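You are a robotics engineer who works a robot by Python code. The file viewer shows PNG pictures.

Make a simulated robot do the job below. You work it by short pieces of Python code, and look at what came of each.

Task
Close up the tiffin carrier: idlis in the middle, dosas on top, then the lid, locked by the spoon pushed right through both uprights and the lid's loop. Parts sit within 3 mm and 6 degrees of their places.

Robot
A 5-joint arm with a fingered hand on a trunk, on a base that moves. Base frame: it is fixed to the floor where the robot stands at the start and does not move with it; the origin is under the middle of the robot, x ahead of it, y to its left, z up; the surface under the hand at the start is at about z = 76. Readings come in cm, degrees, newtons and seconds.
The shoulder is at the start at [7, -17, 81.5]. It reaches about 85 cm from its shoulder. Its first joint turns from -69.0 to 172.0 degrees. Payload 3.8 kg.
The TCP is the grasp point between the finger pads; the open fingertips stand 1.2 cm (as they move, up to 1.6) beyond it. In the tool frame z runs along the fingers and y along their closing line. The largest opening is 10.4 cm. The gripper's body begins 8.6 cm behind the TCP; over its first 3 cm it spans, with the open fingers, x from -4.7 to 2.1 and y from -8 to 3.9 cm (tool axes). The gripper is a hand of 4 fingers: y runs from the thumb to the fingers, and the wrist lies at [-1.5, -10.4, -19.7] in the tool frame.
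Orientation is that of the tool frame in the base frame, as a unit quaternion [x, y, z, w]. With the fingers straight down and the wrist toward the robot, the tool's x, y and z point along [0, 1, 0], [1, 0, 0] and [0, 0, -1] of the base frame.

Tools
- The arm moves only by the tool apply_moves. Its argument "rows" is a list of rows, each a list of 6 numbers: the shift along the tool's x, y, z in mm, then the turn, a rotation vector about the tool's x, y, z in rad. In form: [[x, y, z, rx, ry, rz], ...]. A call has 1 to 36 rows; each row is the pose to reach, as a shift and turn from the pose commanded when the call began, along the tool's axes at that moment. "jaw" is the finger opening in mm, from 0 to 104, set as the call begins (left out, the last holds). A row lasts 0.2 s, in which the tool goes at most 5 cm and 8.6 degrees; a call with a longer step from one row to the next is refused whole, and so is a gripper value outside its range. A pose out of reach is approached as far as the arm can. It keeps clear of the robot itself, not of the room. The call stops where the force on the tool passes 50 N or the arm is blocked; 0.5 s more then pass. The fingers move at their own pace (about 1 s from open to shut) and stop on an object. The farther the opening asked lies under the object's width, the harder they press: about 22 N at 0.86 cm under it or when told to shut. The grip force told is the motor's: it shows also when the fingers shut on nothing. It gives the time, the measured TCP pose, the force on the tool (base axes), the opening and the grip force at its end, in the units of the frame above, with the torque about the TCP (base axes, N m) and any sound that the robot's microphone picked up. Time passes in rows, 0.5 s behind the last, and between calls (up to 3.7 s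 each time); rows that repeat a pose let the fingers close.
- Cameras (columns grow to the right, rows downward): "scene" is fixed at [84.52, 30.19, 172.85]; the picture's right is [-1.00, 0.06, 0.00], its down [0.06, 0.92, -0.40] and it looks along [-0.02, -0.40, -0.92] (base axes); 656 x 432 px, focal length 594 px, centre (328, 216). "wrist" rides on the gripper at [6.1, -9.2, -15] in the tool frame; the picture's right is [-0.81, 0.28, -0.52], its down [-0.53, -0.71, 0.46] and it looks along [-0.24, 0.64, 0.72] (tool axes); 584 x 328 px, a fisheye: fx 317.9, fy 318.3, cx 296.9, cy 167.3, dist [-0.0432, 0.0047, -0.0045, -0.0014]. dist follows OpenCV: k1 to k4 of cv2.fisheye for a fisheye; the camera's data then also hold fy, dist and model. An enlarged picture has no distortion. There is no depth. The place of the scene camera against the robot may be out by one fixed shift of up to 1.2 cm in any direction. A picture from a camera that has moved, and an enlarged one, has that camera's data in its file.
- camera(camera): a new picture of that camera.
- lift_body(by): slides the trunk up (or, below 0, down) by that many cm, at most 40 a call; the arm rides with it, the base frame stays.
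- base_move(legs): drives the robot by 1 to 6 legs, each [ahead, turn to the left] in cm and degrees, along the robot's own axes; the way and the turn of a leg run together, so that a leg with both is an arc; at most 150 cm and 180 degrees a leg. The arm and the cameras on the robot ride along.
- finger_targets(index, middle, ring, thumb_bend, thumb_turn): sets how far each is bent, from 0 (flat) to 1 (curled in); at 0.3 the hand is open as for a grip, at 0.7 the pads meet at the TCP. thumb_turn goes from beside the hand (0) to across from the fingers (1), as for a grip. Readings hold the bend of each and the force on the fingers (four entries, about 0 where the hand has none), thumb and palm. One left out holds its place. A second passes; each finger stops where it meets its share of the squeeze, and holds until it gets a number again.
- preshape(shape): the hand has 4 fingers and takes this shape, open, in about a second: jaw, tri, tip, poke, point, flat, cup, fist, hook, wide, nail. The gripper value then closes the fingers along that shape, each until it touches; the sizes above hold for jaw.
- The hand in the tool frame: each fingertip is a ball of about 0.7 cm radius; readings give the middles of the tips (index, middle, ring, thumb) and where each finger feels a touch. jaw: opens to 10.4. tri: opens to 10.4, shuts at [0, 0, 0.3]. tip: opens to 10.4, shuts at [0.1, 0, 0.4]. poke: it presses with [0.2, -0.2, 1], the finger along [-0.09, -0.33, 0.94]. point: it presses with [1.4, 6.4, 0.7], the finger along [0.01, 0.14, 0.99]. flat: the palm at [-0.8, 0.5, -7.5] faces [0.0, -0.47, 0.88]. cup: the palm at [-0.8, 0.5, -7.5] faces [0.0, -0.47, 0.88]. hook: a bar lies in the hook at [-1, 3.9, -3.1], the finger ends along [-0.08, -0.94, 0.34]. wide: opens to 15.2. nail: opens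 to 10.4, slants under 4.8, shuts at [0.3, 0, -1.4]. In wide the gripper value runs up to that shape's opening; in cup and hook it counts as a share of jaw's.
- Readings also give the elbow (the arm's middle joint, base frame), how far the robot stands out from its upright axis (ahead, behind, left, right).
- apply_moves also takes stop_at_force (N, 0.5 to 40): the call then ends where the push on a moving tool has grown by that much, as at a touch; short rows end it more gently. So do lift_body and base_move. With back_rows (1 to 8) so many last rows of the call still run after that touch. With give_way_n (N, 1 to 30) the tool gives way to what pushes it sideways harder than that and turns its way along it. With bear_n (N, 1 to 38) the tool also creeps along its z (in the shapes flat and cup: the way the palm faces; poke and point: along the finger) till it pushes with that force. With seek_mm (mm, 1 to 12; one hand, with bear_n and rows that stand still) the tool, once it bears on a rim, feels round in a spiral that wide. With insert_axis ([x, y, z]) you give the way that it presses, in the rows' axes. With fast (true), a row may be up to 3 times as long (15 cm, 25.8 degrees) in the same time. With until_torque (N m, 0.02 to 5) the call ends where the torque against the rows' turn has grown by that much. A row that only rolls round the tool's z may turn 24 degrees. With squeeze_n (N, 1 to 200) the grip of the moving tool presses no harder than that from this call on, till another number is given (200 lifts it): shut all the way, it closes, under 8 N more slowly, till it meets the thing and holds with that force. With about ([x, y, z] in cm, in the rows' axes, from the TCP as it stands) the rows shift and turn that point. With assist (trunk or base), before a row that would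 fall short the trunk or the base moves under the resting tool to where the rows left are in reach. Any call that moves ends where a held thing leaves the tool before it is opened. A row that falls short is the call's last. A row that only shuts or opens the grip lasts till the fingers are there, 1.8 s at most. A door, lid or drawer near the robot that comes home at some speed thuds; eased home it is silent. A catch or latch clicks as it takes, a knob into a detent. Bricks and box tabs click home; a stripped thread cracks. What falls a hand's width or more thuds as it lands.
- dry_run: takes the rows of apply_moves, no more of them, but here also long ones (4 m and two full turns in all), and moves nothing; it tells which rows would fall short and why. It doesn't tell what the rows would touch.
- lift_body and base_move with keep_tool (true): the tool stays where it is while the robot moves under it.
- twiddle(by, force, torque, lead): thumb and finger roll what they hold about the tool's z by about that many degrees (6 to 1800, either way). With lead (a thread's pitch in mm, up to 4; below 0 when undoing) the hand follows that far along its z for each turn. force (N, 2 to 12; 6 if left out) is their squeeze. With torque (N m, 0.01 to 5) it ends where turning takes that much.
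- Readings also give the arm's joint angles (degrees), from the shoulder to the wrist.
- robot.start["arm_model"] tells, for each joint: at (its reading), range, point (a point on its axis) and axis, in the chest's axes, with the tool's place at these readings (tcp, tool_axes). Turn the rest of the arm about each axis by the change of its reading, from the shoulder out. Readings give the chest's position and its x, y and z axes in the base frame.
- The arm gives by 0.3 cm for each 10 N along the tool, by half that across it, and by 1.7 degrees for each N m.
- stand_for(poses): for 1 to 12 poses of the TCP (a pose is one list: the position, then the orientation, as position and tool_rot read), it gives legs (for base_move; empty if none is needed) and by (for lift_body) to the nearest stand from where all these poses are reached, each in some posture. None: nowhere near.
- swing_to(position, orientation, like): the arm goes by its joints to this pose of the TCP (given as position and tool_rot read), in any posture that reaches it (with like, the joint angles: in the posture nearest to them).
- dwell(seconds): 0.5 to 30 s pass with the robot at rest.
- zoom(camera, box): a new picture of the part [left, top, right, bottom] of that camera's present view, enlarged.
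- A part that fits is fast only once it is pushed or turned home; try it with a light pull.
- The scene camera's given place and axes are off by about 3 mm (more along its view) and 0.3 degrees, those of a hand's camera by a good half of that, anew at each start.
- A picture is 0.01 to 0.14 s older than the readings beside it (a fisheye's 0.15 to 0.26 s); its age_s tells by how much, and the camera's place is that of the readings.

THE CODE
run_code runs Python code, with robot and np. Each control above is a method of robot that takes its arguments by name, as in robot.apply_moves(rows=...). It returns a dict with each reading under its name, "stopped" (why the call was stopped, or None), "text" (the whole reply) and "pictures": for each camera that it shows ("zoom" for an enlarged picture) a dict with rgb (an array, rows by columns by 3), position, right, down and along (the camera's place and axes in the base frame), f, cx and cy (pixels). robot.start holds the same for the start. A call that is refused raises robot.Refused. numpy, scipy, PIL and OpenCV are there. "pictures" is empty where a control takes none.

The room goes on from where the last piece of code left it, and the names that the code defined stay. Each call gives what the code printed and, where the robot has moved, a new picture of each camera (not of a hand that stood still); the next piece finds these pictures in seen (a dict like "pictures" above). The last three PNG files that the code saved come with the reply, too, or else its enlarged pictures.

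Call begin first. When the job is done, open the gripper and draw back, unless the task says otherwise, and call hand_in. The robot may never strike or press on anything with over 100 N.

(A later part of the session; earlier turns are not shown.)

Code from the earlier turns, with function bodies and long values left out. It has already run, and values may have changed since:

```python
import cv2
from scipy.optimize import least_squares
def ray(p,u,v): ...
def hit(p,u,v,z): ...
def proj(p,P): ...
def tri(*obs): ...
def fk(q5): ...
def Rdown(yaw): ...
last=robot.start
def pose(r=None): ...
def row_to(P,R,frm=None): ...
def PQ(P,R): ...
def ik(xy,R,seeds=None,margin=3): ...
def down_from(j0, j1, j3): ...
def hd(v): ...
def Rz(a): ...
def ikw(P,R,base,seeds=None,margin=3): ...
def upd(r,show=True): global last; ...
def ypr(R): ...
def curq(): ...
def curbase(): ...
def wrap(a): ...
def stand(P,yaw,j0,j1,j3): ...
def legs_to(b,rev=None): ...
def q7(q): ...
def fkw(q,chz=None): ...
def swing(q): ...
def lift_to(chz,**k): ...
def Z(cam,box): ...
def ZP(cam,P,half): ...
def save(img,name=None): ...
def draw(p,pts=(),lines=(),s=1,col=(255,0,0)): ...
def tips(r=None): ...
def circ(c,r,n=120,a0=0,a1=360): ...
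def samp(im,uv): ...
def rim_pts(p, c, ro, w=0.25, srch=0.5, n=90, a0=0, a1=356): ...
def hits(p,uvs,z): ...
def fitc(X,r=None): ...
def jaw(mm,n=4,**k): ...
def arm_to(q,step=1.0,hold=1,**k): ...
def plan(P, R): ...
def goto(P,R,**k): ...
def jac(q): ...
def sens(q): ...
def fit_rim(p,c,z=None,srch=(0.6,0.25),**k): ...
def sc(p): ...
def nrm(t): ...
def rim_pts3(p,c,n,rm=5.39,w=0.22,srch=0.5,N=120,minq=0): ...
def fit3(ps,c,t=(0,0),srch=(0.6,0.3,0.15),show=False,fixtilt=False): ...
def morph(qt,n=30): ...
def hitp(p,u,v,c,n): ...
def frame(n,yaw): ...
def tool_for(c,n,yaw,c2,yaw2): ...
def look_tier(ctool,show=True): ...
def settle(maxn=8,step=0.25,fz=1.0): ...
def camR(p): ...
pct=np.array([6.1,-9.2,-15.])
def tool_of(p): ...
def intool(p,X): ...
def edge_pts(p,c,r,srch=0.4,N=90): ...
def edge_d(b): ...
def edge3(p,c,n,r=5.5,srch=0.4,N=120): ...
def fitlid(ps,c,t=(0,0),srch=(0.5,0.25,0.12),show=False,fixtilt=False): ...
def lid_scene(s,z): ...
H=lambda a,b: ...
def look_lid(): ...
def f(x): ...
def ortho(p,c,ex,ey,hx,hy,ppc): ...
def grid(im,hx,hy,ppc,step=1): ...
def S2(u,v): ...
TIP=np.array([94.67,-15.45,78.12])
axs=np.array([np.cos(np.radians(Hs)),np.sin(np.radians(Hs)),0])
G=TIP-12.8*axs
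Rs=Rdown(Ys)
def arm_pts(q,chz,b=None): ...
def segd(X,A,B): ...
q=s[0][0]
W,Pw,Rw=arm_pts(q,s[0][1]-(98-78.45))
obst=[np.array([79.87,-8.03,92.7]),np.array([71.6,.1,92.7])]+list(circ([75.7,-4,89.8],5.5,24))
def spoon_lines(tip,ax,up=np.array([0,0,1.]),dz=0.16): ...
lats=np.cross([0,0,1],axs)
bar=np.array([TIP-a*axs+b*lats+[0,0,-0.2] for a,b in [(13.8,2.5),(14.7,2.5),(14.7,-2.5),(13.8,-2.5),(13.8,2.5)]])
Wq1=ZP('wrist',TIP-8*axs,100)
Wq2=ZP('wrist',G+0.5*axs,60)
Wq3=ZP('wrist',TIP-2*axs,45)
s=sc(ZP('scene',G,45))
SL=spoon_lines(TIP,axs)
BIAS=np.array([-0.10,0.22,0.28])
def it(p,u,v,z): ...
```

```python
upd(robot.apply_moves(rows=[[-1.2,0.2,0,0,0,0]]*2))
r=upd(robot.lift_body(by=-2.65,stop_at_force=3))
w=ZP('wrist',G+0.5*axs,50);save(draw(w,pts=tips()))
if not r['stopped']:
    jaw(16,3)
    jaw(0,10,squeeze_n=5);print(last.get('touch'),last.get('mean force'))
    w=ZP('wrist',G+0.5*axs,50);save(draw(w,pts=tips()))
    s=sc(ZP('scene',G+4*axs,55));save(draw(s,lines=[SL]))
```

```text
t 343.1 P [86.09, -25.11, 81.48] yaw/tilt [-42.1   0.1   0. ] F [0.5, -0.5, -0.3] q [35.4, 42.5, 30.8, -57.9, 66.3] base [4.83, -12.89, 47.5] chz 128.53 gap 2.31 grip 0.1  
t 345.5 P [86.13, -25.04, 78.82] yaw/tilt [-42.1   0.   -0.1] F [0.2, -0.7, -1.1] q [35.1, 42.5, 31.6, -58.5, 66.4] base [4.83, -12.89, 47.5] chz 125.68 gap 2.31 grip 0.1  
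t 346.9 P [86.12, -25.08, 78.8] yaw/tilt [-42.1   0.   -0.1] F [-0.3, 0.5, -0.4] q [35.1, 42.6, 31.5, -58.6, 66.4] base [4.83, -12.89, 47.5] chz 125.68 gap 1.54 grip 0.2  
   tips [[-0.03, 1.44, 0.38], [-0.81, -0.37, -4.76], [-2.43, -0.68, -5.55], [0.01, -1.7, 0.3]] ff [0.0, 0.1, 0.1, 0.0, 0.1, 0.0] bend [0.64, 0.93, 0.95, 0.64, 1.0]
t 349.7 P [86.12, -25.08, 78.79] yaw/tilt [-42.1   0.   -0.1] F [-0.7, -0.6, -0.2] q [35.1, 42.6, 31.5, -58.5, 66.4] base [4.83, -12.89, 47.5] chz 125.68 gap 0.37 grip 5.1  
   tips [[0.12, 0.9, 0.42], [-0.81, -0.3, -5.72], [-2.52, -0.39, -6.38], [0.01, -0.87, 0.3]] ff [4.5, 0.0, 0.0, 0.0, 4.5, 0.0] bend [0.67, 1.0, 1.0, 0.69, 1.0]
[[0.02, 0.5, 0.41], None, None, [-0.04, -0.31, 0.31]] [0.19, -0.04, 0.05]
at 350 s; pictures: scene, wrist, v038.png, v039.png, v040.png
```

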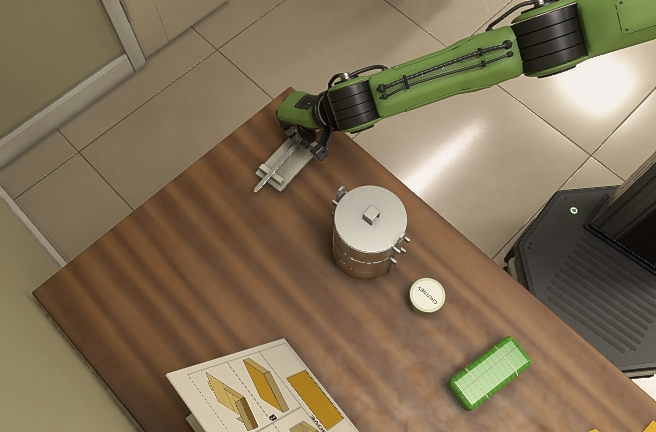

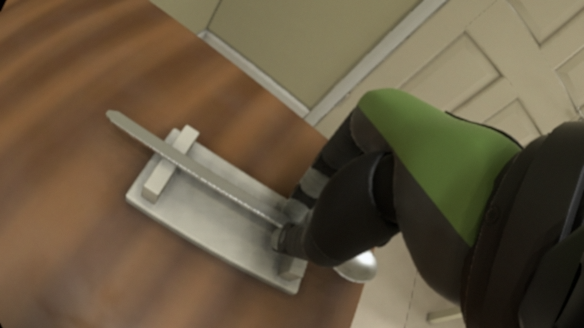

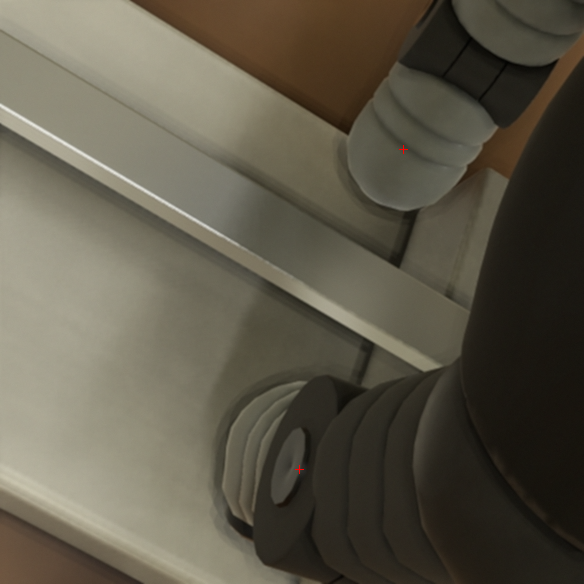

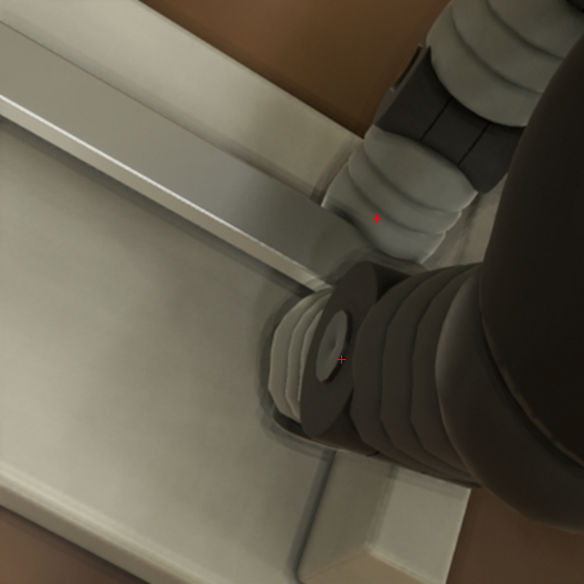

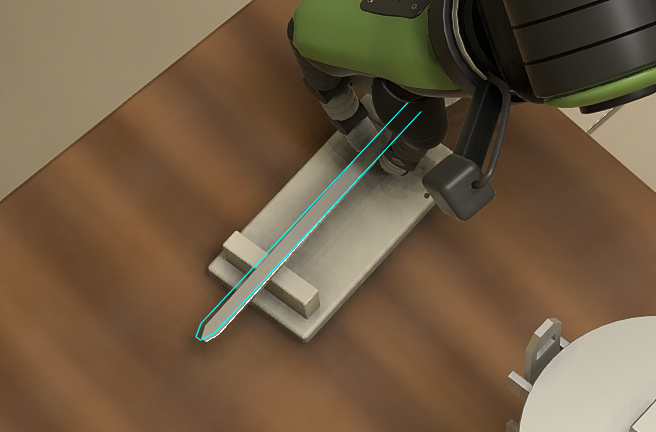

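```python
jaw(0,4,squeeze_n=9);print(last.get('touch'))
BOXT=[75,85,155,165];BOXM=[170,150,290,270]
A0=Z('wrist',BOXT)
upd(robot.lift_body(by=2));upd(robot.dwell(seconds=1.5));print(last['mean force'],last['moment'],last['finger forces'],last.get('touch'))
A1=Z('wrist',BOXT)
s=sc(ZP('scene',G+4*axs+[0,0,2],55))
save(np.hstack([A0['rgb'],A1['rgb']]));save(draw(s,lines=[SL+[0,0,last['position'][2]-78.8]]))
```

```text
t 350.6 P [86.12, -25.08, 78.78] yaw/tilt [-42.1   0.   -0.1] F [-0.1, -0.7, 0.2] q [35.1, 42.6, 31.5, -58.5, 66.4] base [4.83, -12.89, 47.5] chz 125.68 gap 0.48 grip 8.6  
   tips [[0.22, 0.26, 0.23], [-0.79, -0.2, -5.82], [-2.46, -0.36, -6.44], [0.08, -0.41, 0.08]] ff [0.3, 0.0, 0.0, 0.0, 0.0, 0.1] bend [0.71, 1.0, 1.0, 0.73, 1.0]
[[-0.08, 1.43, -2.17], None, None, None]
t 351.6 P [86.15, -25.13, 80.6] yaw/tilt [-42.1   0.2  -0.2] F [-0.2, 0.3, 0.3] q [35.2, 42.5, 31.3, -58.4, 66.3] base [4.83, -12.89, 47.5] chz 127.78 gap 0.21 grip 3.9  
t 353.1 P [86.16, -24.98, 80.73] yaw/tilt [-42.1   0.   -0.1] F [0.4, 0.5, -0.2] q [35.2, 42.6, 31.3, -58.4, 66.3] base [4.83, -12.89, 47.5] chz 127.65 gap 0.09 grip 3.8  
[-0.02, 0.14, -0.22] [-0.01, 0.0, 0.03] [0.4, 0.0, 0.1, 0.0, 0.1, 0.1] [[-0.25, 0.8, -1.41], None, None, None]
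at 353 s; pictures: scene, wrist, v041.png, v042.png
```

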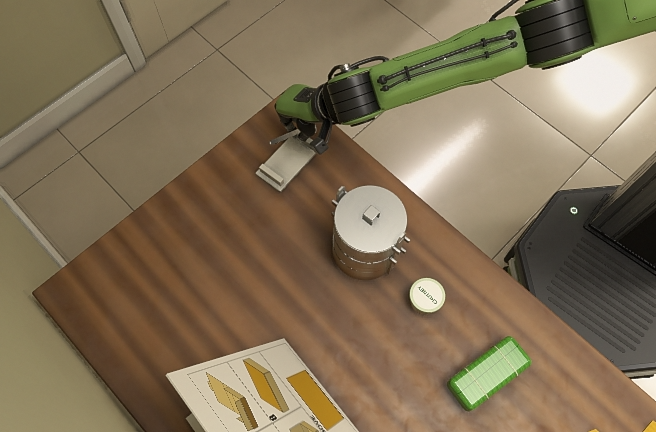

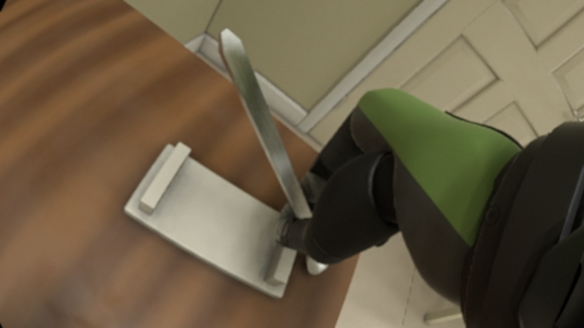

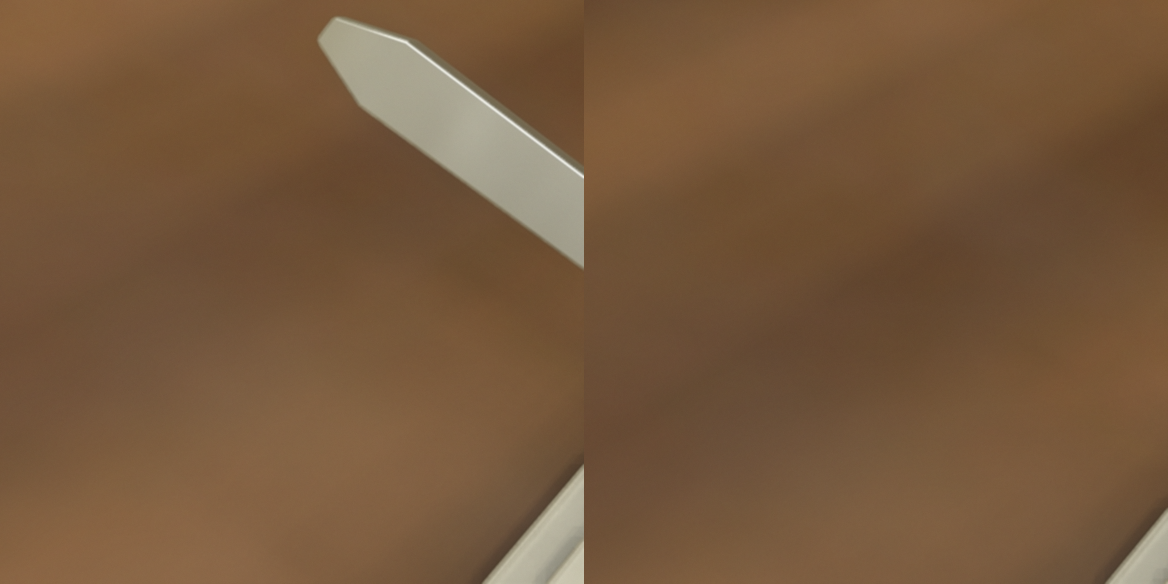

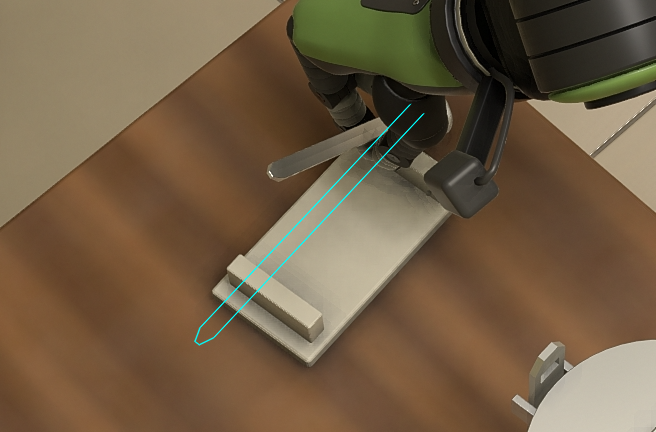

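```python
print(last['text'])
B1=Z('wrist',[200,10,390,310]);B2=Z('wrist',[250,180,370,300])
s=sc(Z('scene',[255,100,345,190]))
save(B1['rgb']);save(B2['rgb']);save(cv2.resize(s['rgb'],None,fx=2,fy=2,interpolation=cv2.INTER_CUBIC)[:,220:1100])
```

```text
time: 353.1
position: [86.16, -24.98, 80.73]
tool_rot: [0.914, 0.406, -0.001, 0.0]
ft_force: [0.4, 0.5, -0.2]
mean force: [-0.02, 0.14, -0.22]
moment: [-0.01, 0.0, 0.03]
finger_gap: 0.09
grip_force: 3.8
shape: tip
bend: [0.71, 0.99, 1.0, 0.72, 1.0]
finger forces: [0.4, 0.0, 0.1, 0.0, 0.1, 0.1]
fingertips: [[0.2, 0.5, 0.35], [-0.84, -0.3, -5.6], [-2.51, -0.5, -6.18], [-0.05, -0.38, 0.19]]
touch: [[-0.25, 0.8, -1.41], -, -, -]
joint angles: [35.2, 42.6, 0.0, 31.3, 0.0, -58.4, 66.3]
elbow: [50.22, -23.03, 109.05]
trunk travel left (down, up): [-73.0, 21.0]
robot x, y, heading: [4.83, -12.89, 47.5]
stands out: [54.2, 27.2, 30.9, 72.1]
chest position: [4.84, -12.92, 127.65]
chest axes: [[0.6803, 0.733, -0.0001], [-0.733, 0.6803, 0.0003], [0.0003, -0.0002, 1.0]]
at 353 s; pictures: v043.png, v044.png, v045.png
```

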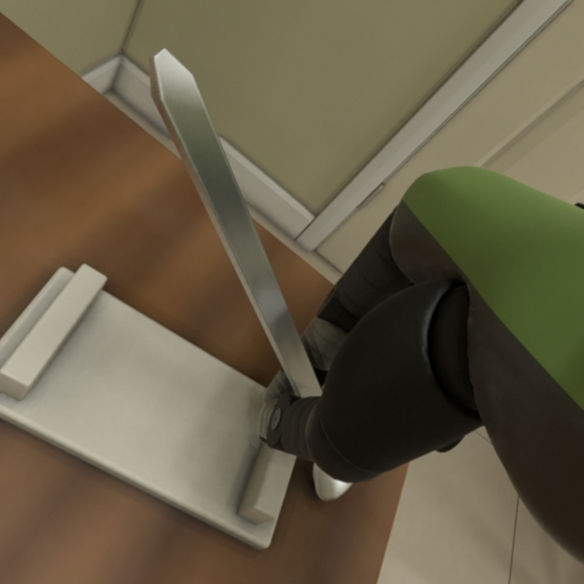

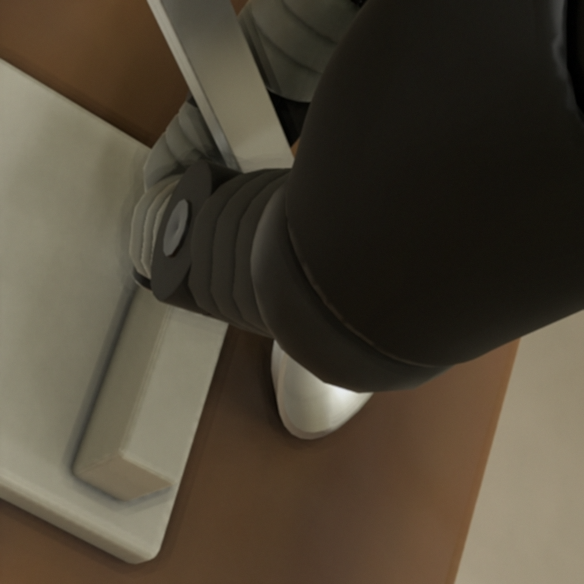

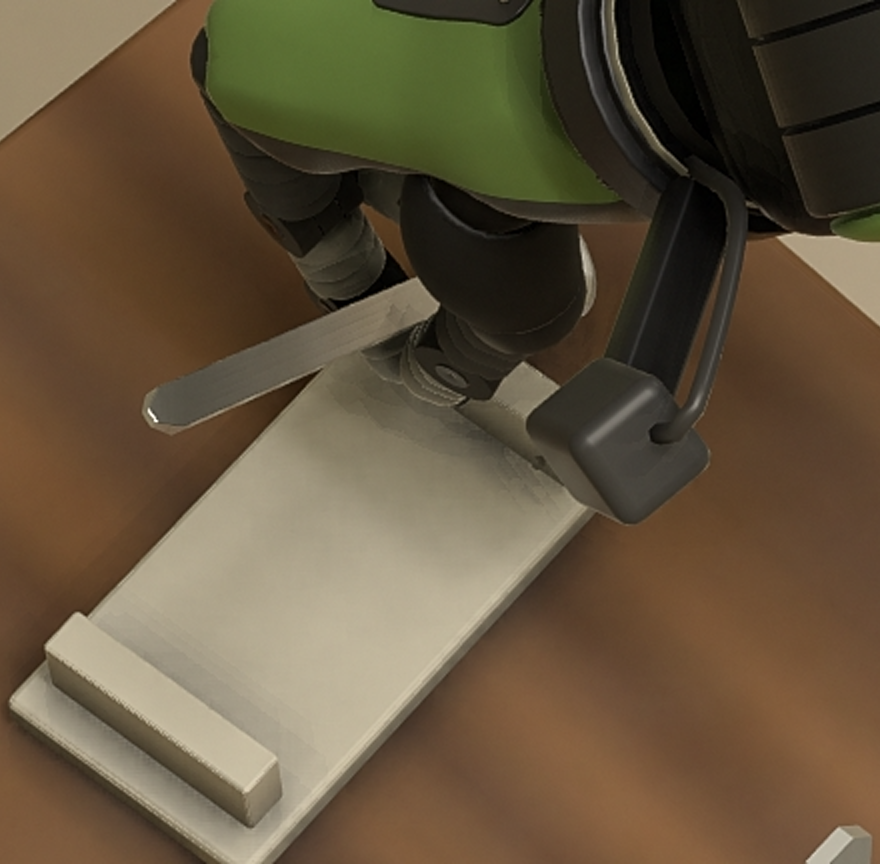

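```python
def S3(u,v): return (s,(u+220)/2,v/2)
Pt_,Rt_=tool_of(B1)
tp,e=tri((B1,163,50),S3(150,412));print('tip',tp,e,Rt_.T@(tp-Pt_)-BIAS)
# handle's middle line as a plane in each camera
def plane(p,a,b):
    o,d1=ray(p,*a);_,d2=ray(p,*b);n=np.cross(d1,d2);return n/np.linalg.norm(n),o
n1,o1=plane(B1,(175,82),(305,385));n2,o2=plane(s,((170+220)/2,405/2),((425+220)/2,300/2))
d=np.cross(n1,n2);d/=np.linalg.norm(d);d*=np.sign(d[2]);print('dir',d,'pitch',np.degrees(np.arcsin(d[2])),'head',hd(d),Rt_.T@d)
for L in (12,12.8,15.4,18,20.4): print(L,tp-L*d,Rt_.T@(tp-L*d-Pt_)-BIAS)
for n,q,z in [('bar1 near L',(120,452),77.95),('bar1 rear L',(172,488),77.95),('tray corner',(150,562),76.35)]: print(n,hit(B2,*q,z),it(B2,*q,z))
for n,q,z in [('bar2 Lfar',(245,792),77.95),('bar2 Rfar',(46,648),77.95)]: print(n,hit(*S3(*q),z))
print('table edge',it(B2,518,342,76),it(B2,458,580,76))
```

```text
tip [ 90.49 -18.25  90.12] [0.15, 0.15] [ 8.1  -1.53 -9.71]
dir [0.39 0.6  0.71] pitch 44.8615882976323 head 57.0994590418362 [ 0.7  -0.11 -0.71]
12 [ 85.87 -25.4   81.65] [-0.29 -0.16 -1.23]
12.8 [ 85.57 -25.87  81.09] [-0.85 -0.07 -0.67]
15.4 [ 84.57 -27.42  79.26] [-2.66  0.22  1.17]
18 [ 83.56 -28.97  77.42] [-4.48  0.52  3.01]
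20.4 [ 82.64 -30.39  75.73] [-6.16  0.79  4.7 ]
bar1 near L [ 83.7  -24.42  77.95] [-1.01 -2.43  2.48]
bar1 rear L [ 83.02 -25.02  77.95] [-1.92 -2.52  2.48]
tray corner [ 82.16 -25.25  76.35] [-2.66 -3.01  4.08]
bar2 Lfar [ 89.85 -17.04  77.95]
bar2 Rfar [ 93.49 -20.29  77.95]
table edge [-8.75  3.79  4.43] [-8.3  -0.86  4.44]
at 353 s; pictures: none, as the robot has not moved
```

```python
upd(robot.lift_body(by=-1.0,stop_at_force=3));print(last['finger forces'],last.get('touch'))
c1=robot.camera(camera='wrist')['pictures']['wrist']['rgb']
upd(robot.lift_body(by=-1.1,stop_at_force=3));print(last['finger forces'],last.get('touch'))
upd(robot.dwell(seconds=1))
B1=Z('wrist',[90,60,390,320]);s=sc(Z('scene',[245,108,335,198]))
save(c1);save(B1['rgb']);save(cv2.resize(s['rgb'],None,fx=2,fy=2,interpolation=cv2.INTER_CUBIC)[:,220:1100])
```

```text
t 354.5 P [86.04, -25.08, 79.8] yaw/tilt [-42.1   0.   -0.1] F [0.1, 0.5, -0.6] q [35.1, 42.5, 31.5, -58.4, 66.4] base [4.83, -12.89, 47.5] chz 126.81 gap 0.09 grip 4.2  
[0.3, 0.1, 0.1, 0.0, 0.0, 0.1] [[-0.05, 0.88, -1.47], None, None, None]
t 355.6 P [86.06, -25.01, 78.76] yaw/tilt [-42.    0.2  -0.1] F [-0.5, 0.1, -0.6] q [35.5, 42.4, 30.4, -57.6, 66.2] base [4.83, -12.89, 47.5] chz 125.9 gap 0.09 grip 4.1  
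[0.3, 0.0, 0.0, 0.1, 0.0, 0.0] [[0.02, 0.84, -1.47], None, None, None]
t 356.6 P [86.03, -25.0, 78.73] yaw/tilt [-42.    0.2  -0.1] F [0.4, 0.3, 0.1] q [35.4, 42.4, 30.5, -57.6, 66.3] base [4.83, -12.89, 47.5] chz 125.91 gap 0.09 grip 4.3
at 357 s; pictures: scene, wrist, v046.png, v047.png, v048.png
```

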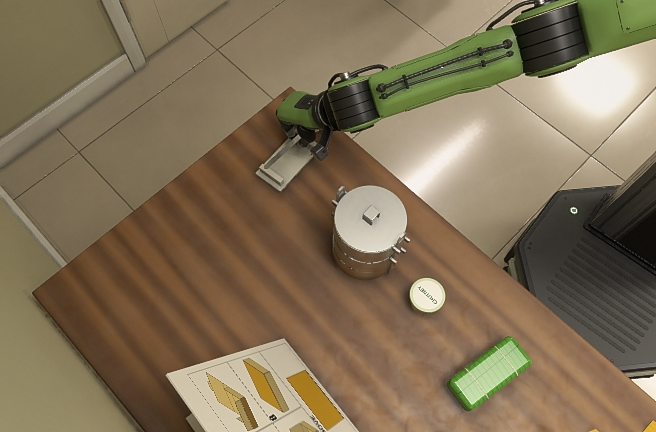

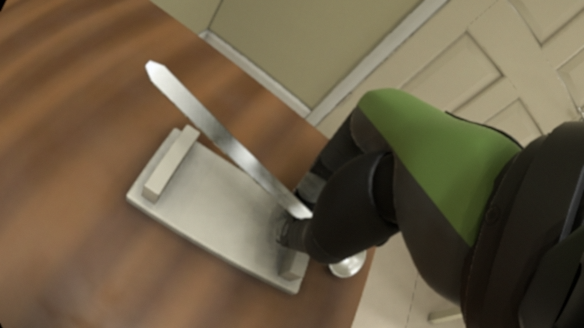

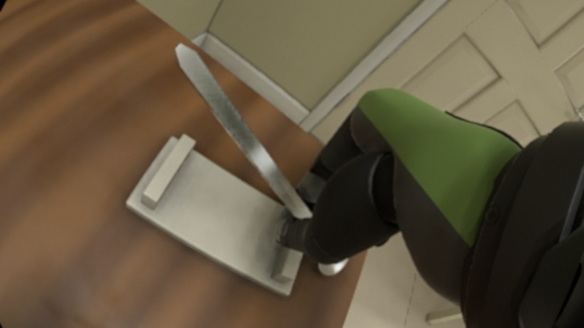

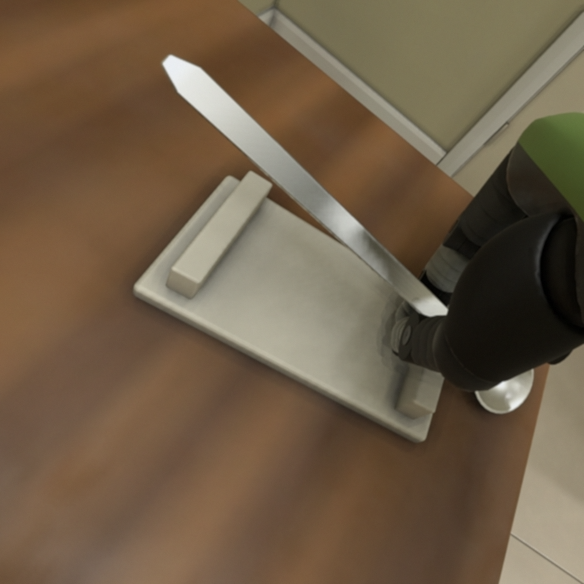

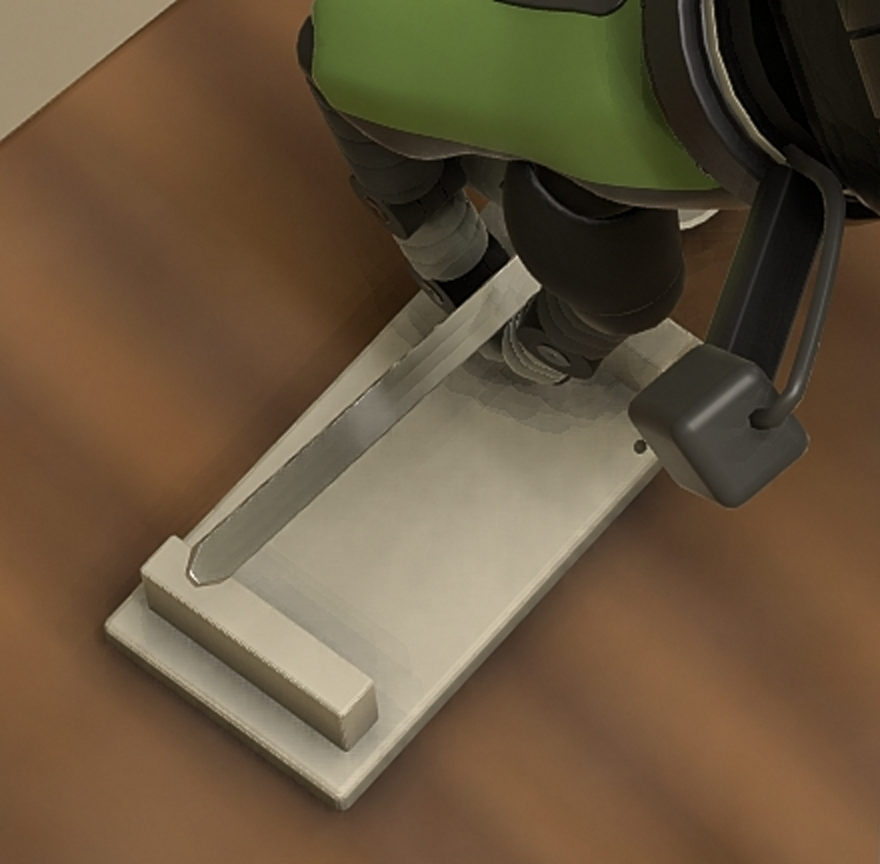

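```python
ims=[]
for g in (5,10,15,21,28):
    jaw(g,2);print('     ',last.get('touch'))
    ims.append(robot.camera(camera='wrist')['pictures']['wrist']['rgb'][40:,80:420])
upd(robot.dwell(seconds=1))
ims.append(robot.camera(camera='wrist')['pictures']['wrist']['rgb'][40:,80:420])
save(np.vstack([np.hstack(ims[:3]),np.hstack(ims[3:])]))
```

```text
t 357.8 P [86.03, -25.0, 78.75] yaw/tilt [-42.    0.2  -0.1] F [-0.3, -0.3, -0.3] q [35.5, 42.4, 30.5, -57.6, 66.3] base [4.83, -12.89, 47.5] chz 125.91 gap 0.53 grip 0.1  
   tips [[0.14, 1.0, 0.44], [-0.91, -0.32, -4.95], [-2.51, -0.64, -5.53], [0.05, -0.99, 0.26]] ff [0.0, 0.0, 0.0, 0.1, 0.0, 0.1] bend [0.67, 0.94, 0.95, 0.68, 1.0]
      None
t 358.6 P [86.03, -25.01, 78.75] yaw/tilt [-42.    0.2  -0.1] F [-0.6, 0.0, -0.9] q [35.5, 42.4, 30.5, -57.6, 66.3] base [4.83, -12.89, 47.5] chz 125.91 gap 1.01 grip 0.1  
   tips [[0.14, 1.18, 0.38], [-0.89, -0.36, -4.7], [-2.51, -0.64, -5.53], [-0.06, -1.33, 0.26]] ff [0.0, 0.0, 0.0, 0.0, 0.0, 0.0] bend [0.66, 0.93, 0.95, 0.66, 1.0]
      None
t 359.4 P [86.03, -25.0, 78.75] yaw/tilt [-42.    0.2  -0.1] F [-0.5, 0.5, 0.6] q [35.5, 42.4, 30.5, -57.6, 66.3] base [4.83, -12.89, 47.5] chz 125.91 gap 1.54 grip 0.1  
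   tips [[0.08, 1.43, 0.35], [-0.89, -0.36, -4.7], [-2.51, -0.64, -5.53], [0.01, -1.6, 0.33]] ff [0.0, 0.1, 0.0, 0.0, 0.0, 0.0] bend [0.64, 0.93, 0.95, 0.64, 1.0]
      None
t 360.1 P [86.03, -25.0, 78.75] yaw/tilt [-42.    0.2  -0.1] F [0.4, 0.2, 0.4] q [35.5, 42.4, 30.5, -57.6, 66.3] base [4.83, -12.89, 47.5] chz 125.91 gap 2.16 grip 0.1  
   tips [[0.05, 1.74, 0.35], [-0.93, -0.33, -4.75], [-2.51, -0.64, -5.53], [-0.02, -1.79, 0.29]] ff [0.0, 0.0, 0.0, 0.1, 0.1, 0.0] bend [0.62, 0.93, 0.95, 0.62, 1.0]
      None
t 360.9 P [86.03, -25.0, 78.75] yaw/tilt [-42.    0.2  -0.1] F [-0.3, -0.3, 0.2] q [35.5, 42.4, 30.5, -57.6, 66.3] base [4.83, -12.89, 47.5] chz 125.91 gap 2.87 grip 0.1  
   tips [[0.0, 2.07, 0.37], [-0.93, -0.42, -4.75], [-2.51, -0.64, -5.53], [-0.02, -2.18, 0.29]] ff [0.0, 0.1, 0.0, 0.1, 0.0, 0.0] bend [0.59, 0.93, 0.95, 0.59, 1.0]
      None
t 361.9 P [86.03, -25.0, 78.75] yaw/tilt [-42.    0.2  -0.1] F [0.9, 0.1, 0.2] q [35.5, 42.4, 30.5, -57.6, 66.3] base [4.83, -12.89, 47.5] chz 125.91 gap 2.87 grip 0.0
at 362 s; pictures: scene, wrist, v049.png
```

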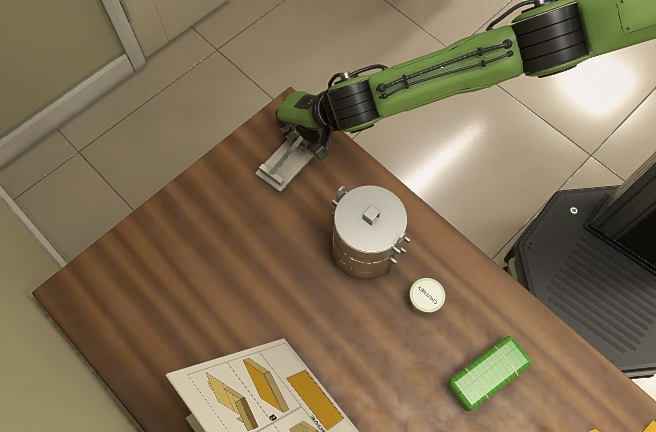

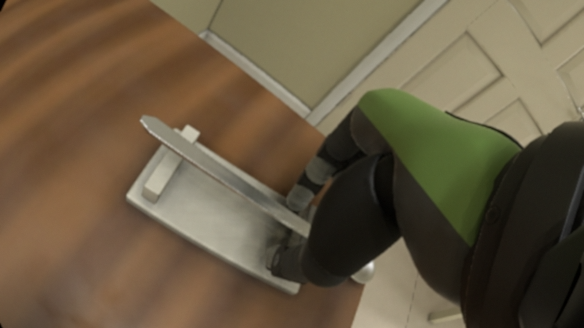

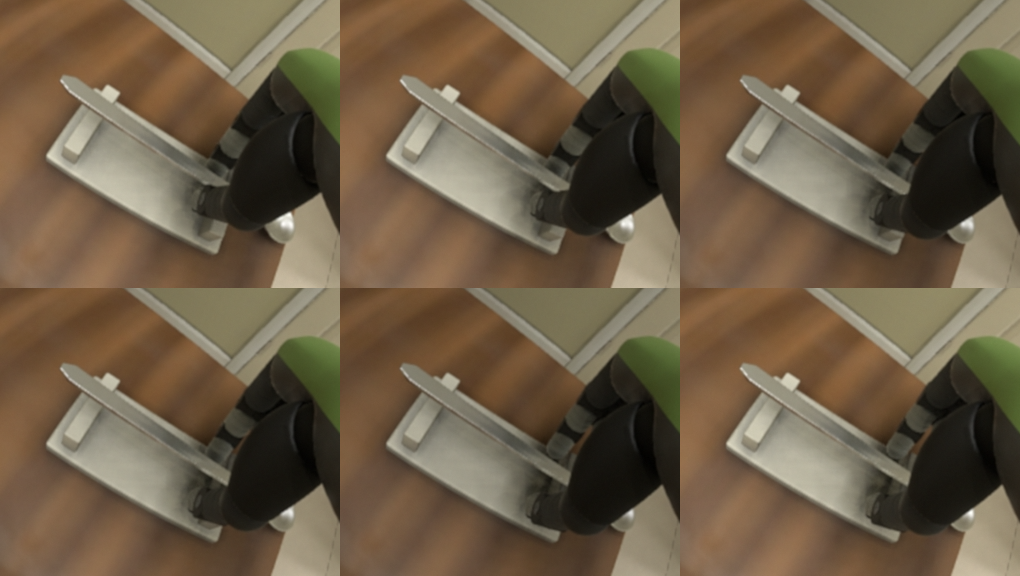

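```python
C0=Z('wrist',[120,90,390,300])
upd(robot.lift_body(by=12))
C1=Z('wrist',[100,150,330,328])
upd(robot.lift_body(by=9))
C2=Z('wrist',[90,200,280,328])
s=sc(Z('scene',[245,100,343,198]))
save(np.hstack([C1['rgb'],C2['rgb']]));save(cv2.resize(s['rgb'],None,fx=2,fy=2,interpolation=cv2.INTER_CUBIC)[:,220:1100])
```

```text
t 363.9 P [86.06, -25.11, 90.64] yaw/tilt [-42.1  -0.1  -0.2] F [0.4, 0.5, -0.5] q [35.1, 42.5, 31.4, -58.5, 66.4] base [4.83, -12.89, 47.5] chz 137.6 gap 2.87 grip 0.1  
t 365.5 P [86.11, -25.1, 99.53] yaw/tilt [-42.2  -0.1  -0.3] F [1.2, -0.3, 0.4] q [35.0, 42.6, 32.0, -59.0, 66.4] base [4.83, -12.89, 47.5] chz 146.47 gap 2.87 grip 0.0
at 365 s; pictures: scene, wrist, v050.png, v051.png
```

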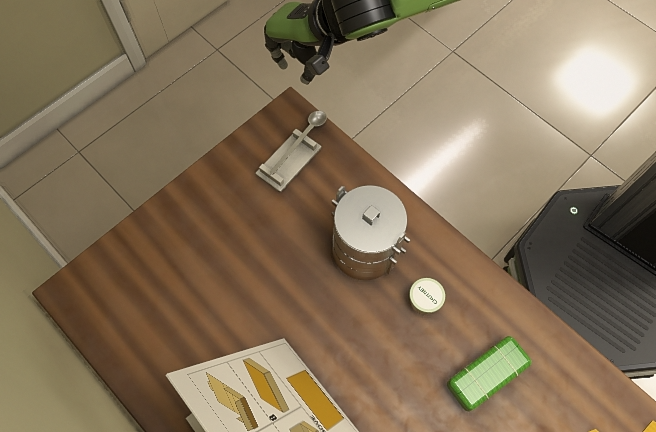

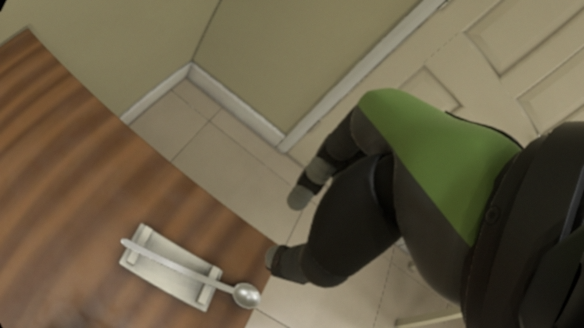

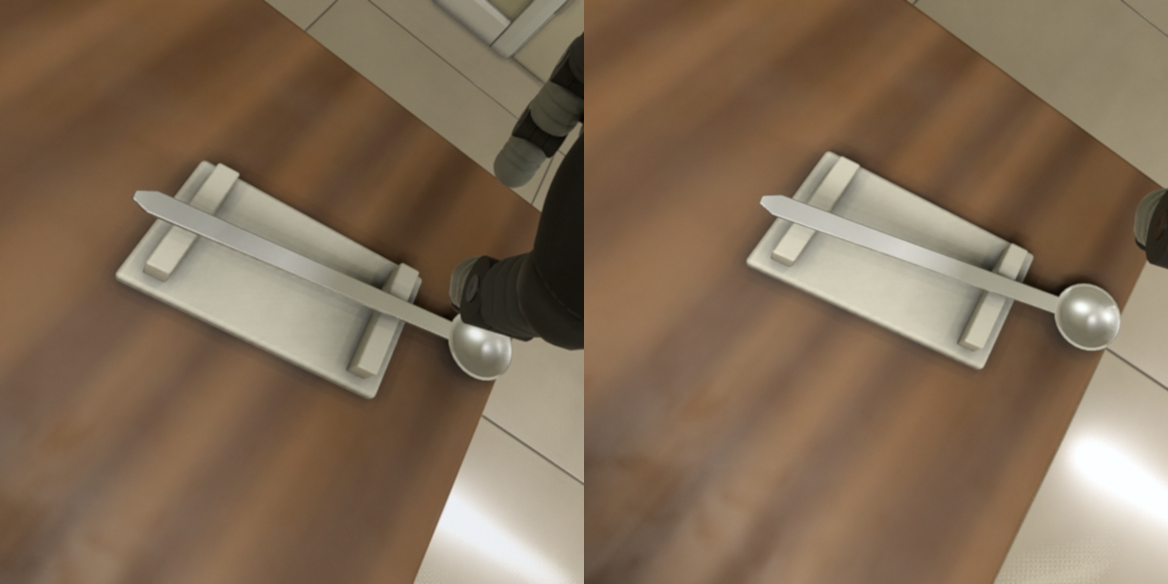

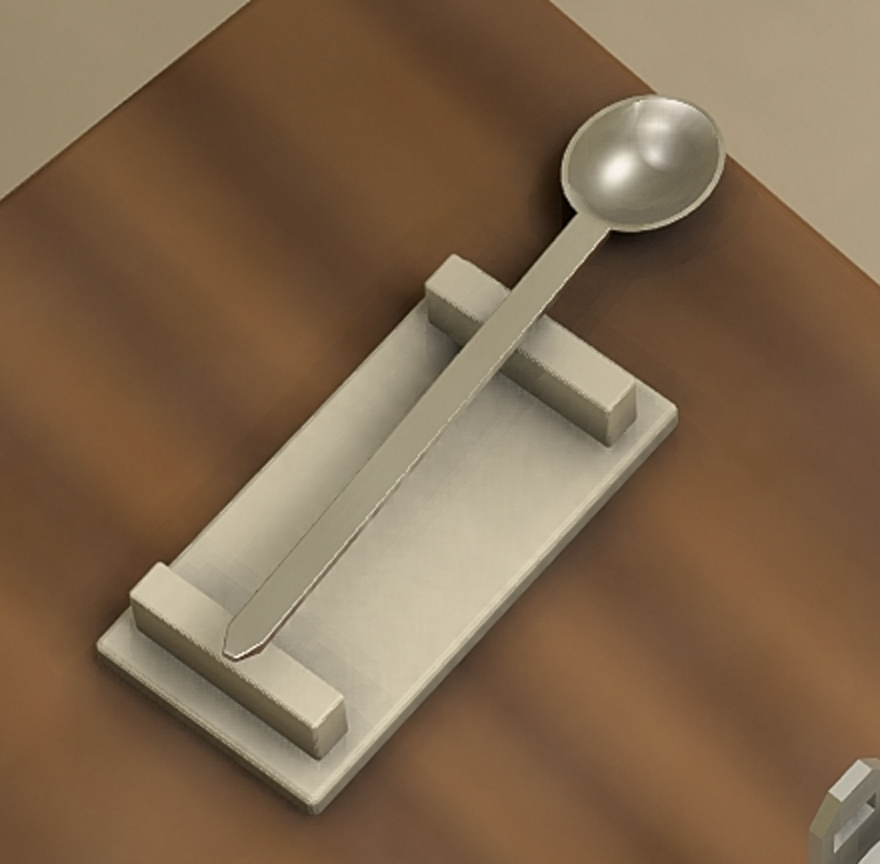

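```python
def wc(p):
    p=dict(p);p['position']=np.array(p['position'])-tool_of(p)[1]@BIAS;return p
DW=-Rdown(40)@BIAS;print('old frame -> corrected',DW)
def st(p):
    p=dict(sc(p));p['position']=np.array(p['position'])+DW;return p
s_=st(s);c1=wc(C1);c2=wc(C2)
def S4(u,v): return (s_,(u+220)/2,v/2)
tp=tri((c1,136,196),(c2,764-584,200),S4(233,655));print('tip',tp)
nl=tri((c2,1056-584,311),S4(609,230));nr=tri((c2,1060-584,297),S4(579,213));print(nl,nr)
print('bar',tri((c1,349,368),(c2,958-584,343),S4(609,410)),hit(*S4(609,410),78.23),hit(*S4(635,381),78.23),hit(*S4(456,255),78.23))
# constrained fit: straight handle resting on the bar's rear edge
E1=hit(*S4(635,381),78.23);E2=hit(*S4(456,255),78.23)
obs=[(c1,(136,196),(0,0)),(c2,(180,200),(0,0)),(s_,((233+220)/2,655/2),(0,0)),(c2,(472,311),(15.4,.39)),(c2,(476,297),(15.4,-.39)),(s_,((609+220)/2,115),(15.4,.39)),(s_,((579+220)/2,106.5),(15.4,-.39)),
     (s_,((266+220)/2,643/2),(.65,.4)),(s_,((226+220)/2,627/2),(.65,-.4))]
def frame_s(h,p):
    a=np.array([np.cos(p)*np.cos(h),np.cos(p)*np.sin(h),np.sin(p)]);l=np.array([-np.sin(h),np.cos(h),0]);return a,l,np.cross(a,l)
def model(x):
    a,l,u=frame_s(x[2],x[3]);Cn=E1+(E2-E1)*x[0]
    return Cn+a*x[1]+0.32*u,a,l,u
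def f(x):
    T,a,l,u=model(x);r=[]
    for p,uv,(d,w_) in obs:
        o,dd=ray(p,*uv);r+=list(np.cross(T-d*a+w_*l-o,dd))
    return r
o=least_squares(f,[.55,12.3,np.radians(52),np.radians(13)]);T,a_,l_,u_=model(o.x)
print(o.x[:2],np.degrees(o.x[2:]),np.abs(o.fun).max(),'tip top',T,'neck',T-15.4*a_)
SL2=spoon_lines(T-0.16*u_,a_)
save(np.hstack([draw(c1,lines=[SL2]),draw(c2,lines=[SL2])]));save(draw(s_,lines=[SL2],s=2)[:,220:1100])
```

```text
old frame -> corrected [-0.23 -0.06  0.28]
tip (array([ 91.07, -16.56,  82.89]), [0.13, 0.13, 0.25])
(array([ 83.27, -28.96,  77.44]), [0.25, 0.25]) (array([ 83.87, -29.19,  77.82]), [0.24, 0.24])
bar (array([ 83.58, -23.28,  79.67]), [0.18, 0.13, 0.31]) [ 83.26 -24.08  78.23] [ 82.68 -24.74  78.23] [ 86.28 -28.03  78.23]
[ 0.62 12.72] [59.15 19.25] 0.2595292899260935 tip top [ 91.03 -16.57  82.73] neck [ 83.58 -29.05  77.65]
at 365 s; pictures: v052.png, v053.png
```

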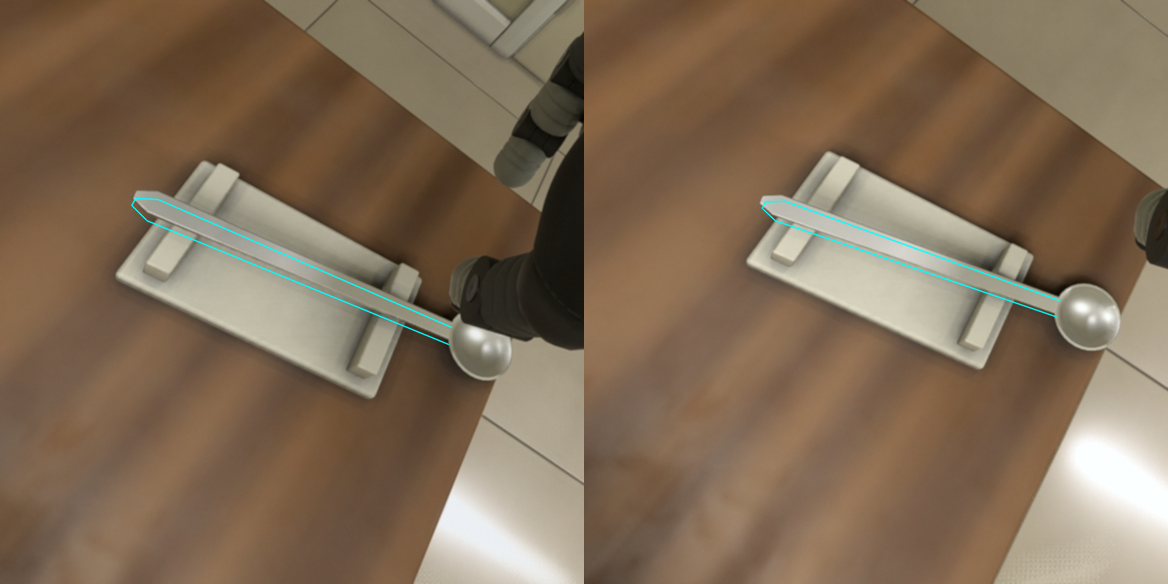

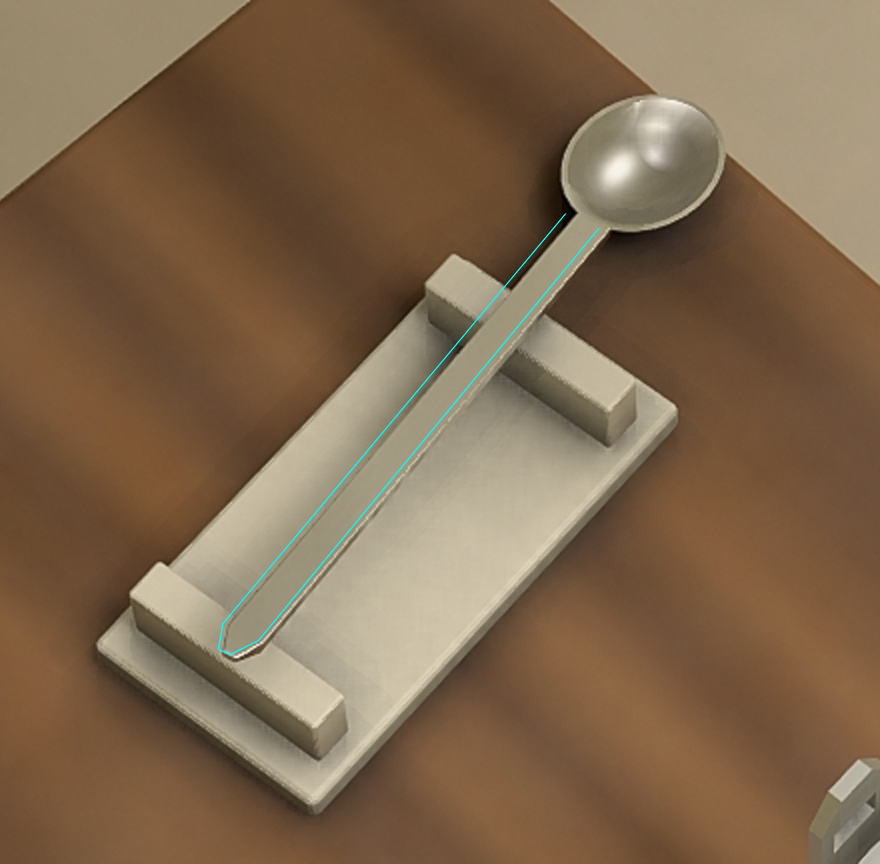

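```python
zb=77.95
# the rest's model, from the scene camera alone (first picture of it)
Bp=dict(b1Lf=hit(*S2(662,371),zb),b1Ln=hit(*S2(692,341),zb),b1Rf=hit(*S2(462,233),zb),b1Rn=hit(*S2(496,200),zb),b2Lf=hit(*S2(342,715),zb),b2Ln=hit(*S2(375,682),zb),b2Rf=hit(*S2(141,570),zb),b2Rn=hit(*S2(175,535),zb))
T0=hit(*S2(85,798),zb+.32);N0=(hit(*S2(632,243),zb+.32)+hit(*S2(598,224),zb+.32))/2;LEN=np.linalg.norm(T0-N0);print(T0,N0,LEN,hd(T0-N0))
G0=T0+(N0-T0)/LEN*12.78-[0,0,.16];print('old pinch',G0)
E1,E2=Bp['b1Ln'],Bp['b1Rn']
so=[((233,655),(0,0)),((609,230),(LEN,.39)),((579,213),(LEN,-.39)),((266,643),(.65,.4)),((226,627),(.65,-.4))]
wobs={0:(C1,[((136,196),(0,0)),((157,192),(.65,-.4)),((148,212),(.65,.4)),((449,338),(LEN,.39))],[((349,368),'b1Lf'),((402,263),'b1Rf'),((420,272),'b1Rn'),((146,263),'b2Lf'),((167,274),'b2Ln'),((219,163),'b2Rf'),((240,173),'b2Rn')]),
      1:(C2,[((180,200),(0,0)),((472,311),(LEN,.39)),((476,297),(LEN,-.39))],[((374,343),'b1Lf'),((426,243),'b1Rf'),((441,250),'b1Rn'),((188,253),'b2Lf'),((208,262),'b2Ln'),((258,156),'b2Rf'),((276,165),'b2Rn')])}
def f(x,usew=True):
    T,a,l,u=model(x);r=[]
    for uv,(d,w_) in so:
        o,dd=ray(s,(uv[0]+220)/2,uv[1]/2);r+=list(np.cross(T-d*a+w_*l-o,dd))
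    if usew:
      for k,(p,sp,bp) in wobs.items():
        off=x[4+3*k:7+3*k]
        for uv,(d,w_) in sp:
            o,dd=ray(p,*uv);r+=list(np.cross(T-d*a+w_*l-o-off,dd))
        for uv,n in bp:
            o,dd=ray(p,*uv);r+=list(np.cross(Bp[n]-o-off,dd))
        r+=list(off*0.1)
    return r
o=least_squares(lambda x:f(x,False),[.55,12.3,np.radians(55),np.radians(15)]);print('scene only',o.x[:2],np.degrees(o.x[2:4]),np.abs(o.fun).max())
o=least_squares(f,[.55,12.3,np.radians(55),np.radians(15),0,0,0,0,0,0]);print('all',o.x[:2],np.degrees(o.x[2:4]),o.x[4:],np.abs(o.fun).max())
T,a_,l_,u_=model(o.x);print('tip',T,'neck',T-LEN*a_,[ (d,T-d*a_-0.16*u_) for d in (13.8,14.2)])
```

```text
[ 94.59 -15.47  78.27] [ 84.25 -26.89  78.27] 15.404912871777942 47.86693317355431
old pinch [ 86.01 -24.95  78.11]
scene only [ 0.59 12.55] [58.63 18.69] 0.060304631780148554
all [ 0.6  12.47] [58.79 18.22] [-0.35  0.3   0.05 -0.34  0.22  0.19] 0.27397293427072
tip [ 91.15 -16.59  82.15] neck [ 83.57 -29.11  77.34] [(13.8, array([ 84.39, -27.76,  77.69])), (14.2, array([ 84.19, -28.09,  77.56]))]
at 365 s; pictures: none, as the robot has not moved
```

```python
a_,l_,u_=frame_s(np.radians(58.7),np.radians(18.4))
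G1=T-14.1*a_-0.16*u_
Rg=np.array([a_,-l_,-u_]).T;print(np.linalg.det(Rg))
P0=np.array([86.1,-25.04,78.79])
off0=P0+Rs@np.array([0,0.03,0.33])-G0;print('offset of robot frame to scene frame',off0)
Pg1=G1+off0-Rg@np.array([0,0.03,0.38]);print(G1,Pg1)
seeds=[curq(),[50,40,40,-70,50],[70,45,50,-90,30],[30,30,60,-70,50],[60,30,30,-60,30],[80,30,30,-70,10]]
b=curbase()
for dh in (-10,0,10,20):
  for d in (-5,0,5,10):
    h=b[2]+dh;bb=(b[0]+d*np.cos(np.radians(h)),b[1]+d*np.sin(np.radians(h)),h)
    print(dh,d,[(np.round(q),round(z,1),np.round(sens(q),1)) for q,z in ikw(Pg1,Rg,bb,seeds)])
```

```text
1.0000000000000002
offset of robot frame to scene frame [ 0.11 -0.11  0.35]
[ 84.23 -27.98  77.55] [ 84.25 -28.18  78.26]
-10 -5 [(array([ 86.,  43.,  53., -99.,  33.]), np.float64(75.7), array([ 1.2,  0.7, -0.5]))]
-10 0 [(array([  89.,   45.,   60., -108.,   30.]), np.float64(70.9), array([ 0.9,  0.5, -0.4]))]
-10 5 []
-10 10 []
0 -5 [(array([  89.,   54.,   55., -104.,   31.]), np.float64(72.7), array([ 0.9,  0.7, -0.3]))]
0 0 [(array([  92.,   58.,   60., -110.,   26.]), np.float64(69.5), array([ 0.7,  0.6, -0.2]))]
0 5 []
0 10 []
10 -5 [(array([  91.,   67.,   57., -106.,   28.]), np.float64(71.1), array([ 0.7,  0.7, -0.1]))]
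10 0 [(array([  94.,   70.,   60., -111.,   23.]), np.float64(69.3), array([ 0.6,  0.6, -0.1]))]
10 5 []
10 10 []
20 -5 [(array([  93.,   79.,   58., -108.,   25.]), np.float64(70.6), array([ 0.6,  0.7, -0. ]))]
20 0 [(array([  96.,   83.,   59., -110.,   20.]), np.float64(70.1), array([0.4, 0.7, 0. ]))]
20 5 [(array([  99.,   87.,   60., -111.,   15.]), np.float64(70.3), array([0.3, 0.7, 0.1]))]
20 10 [(array([-58.,  67.,  49.,  -2., 160.]), np.float64(126.8), array([-0.3, -1.2,  0.2])), (array([ 103.,   91.,   60., -111.,    9.]), np.float64(71.1), array([0.2, 0.8, 0.1]))]
at 365 s; pictures: none, as the robot has not moved
```

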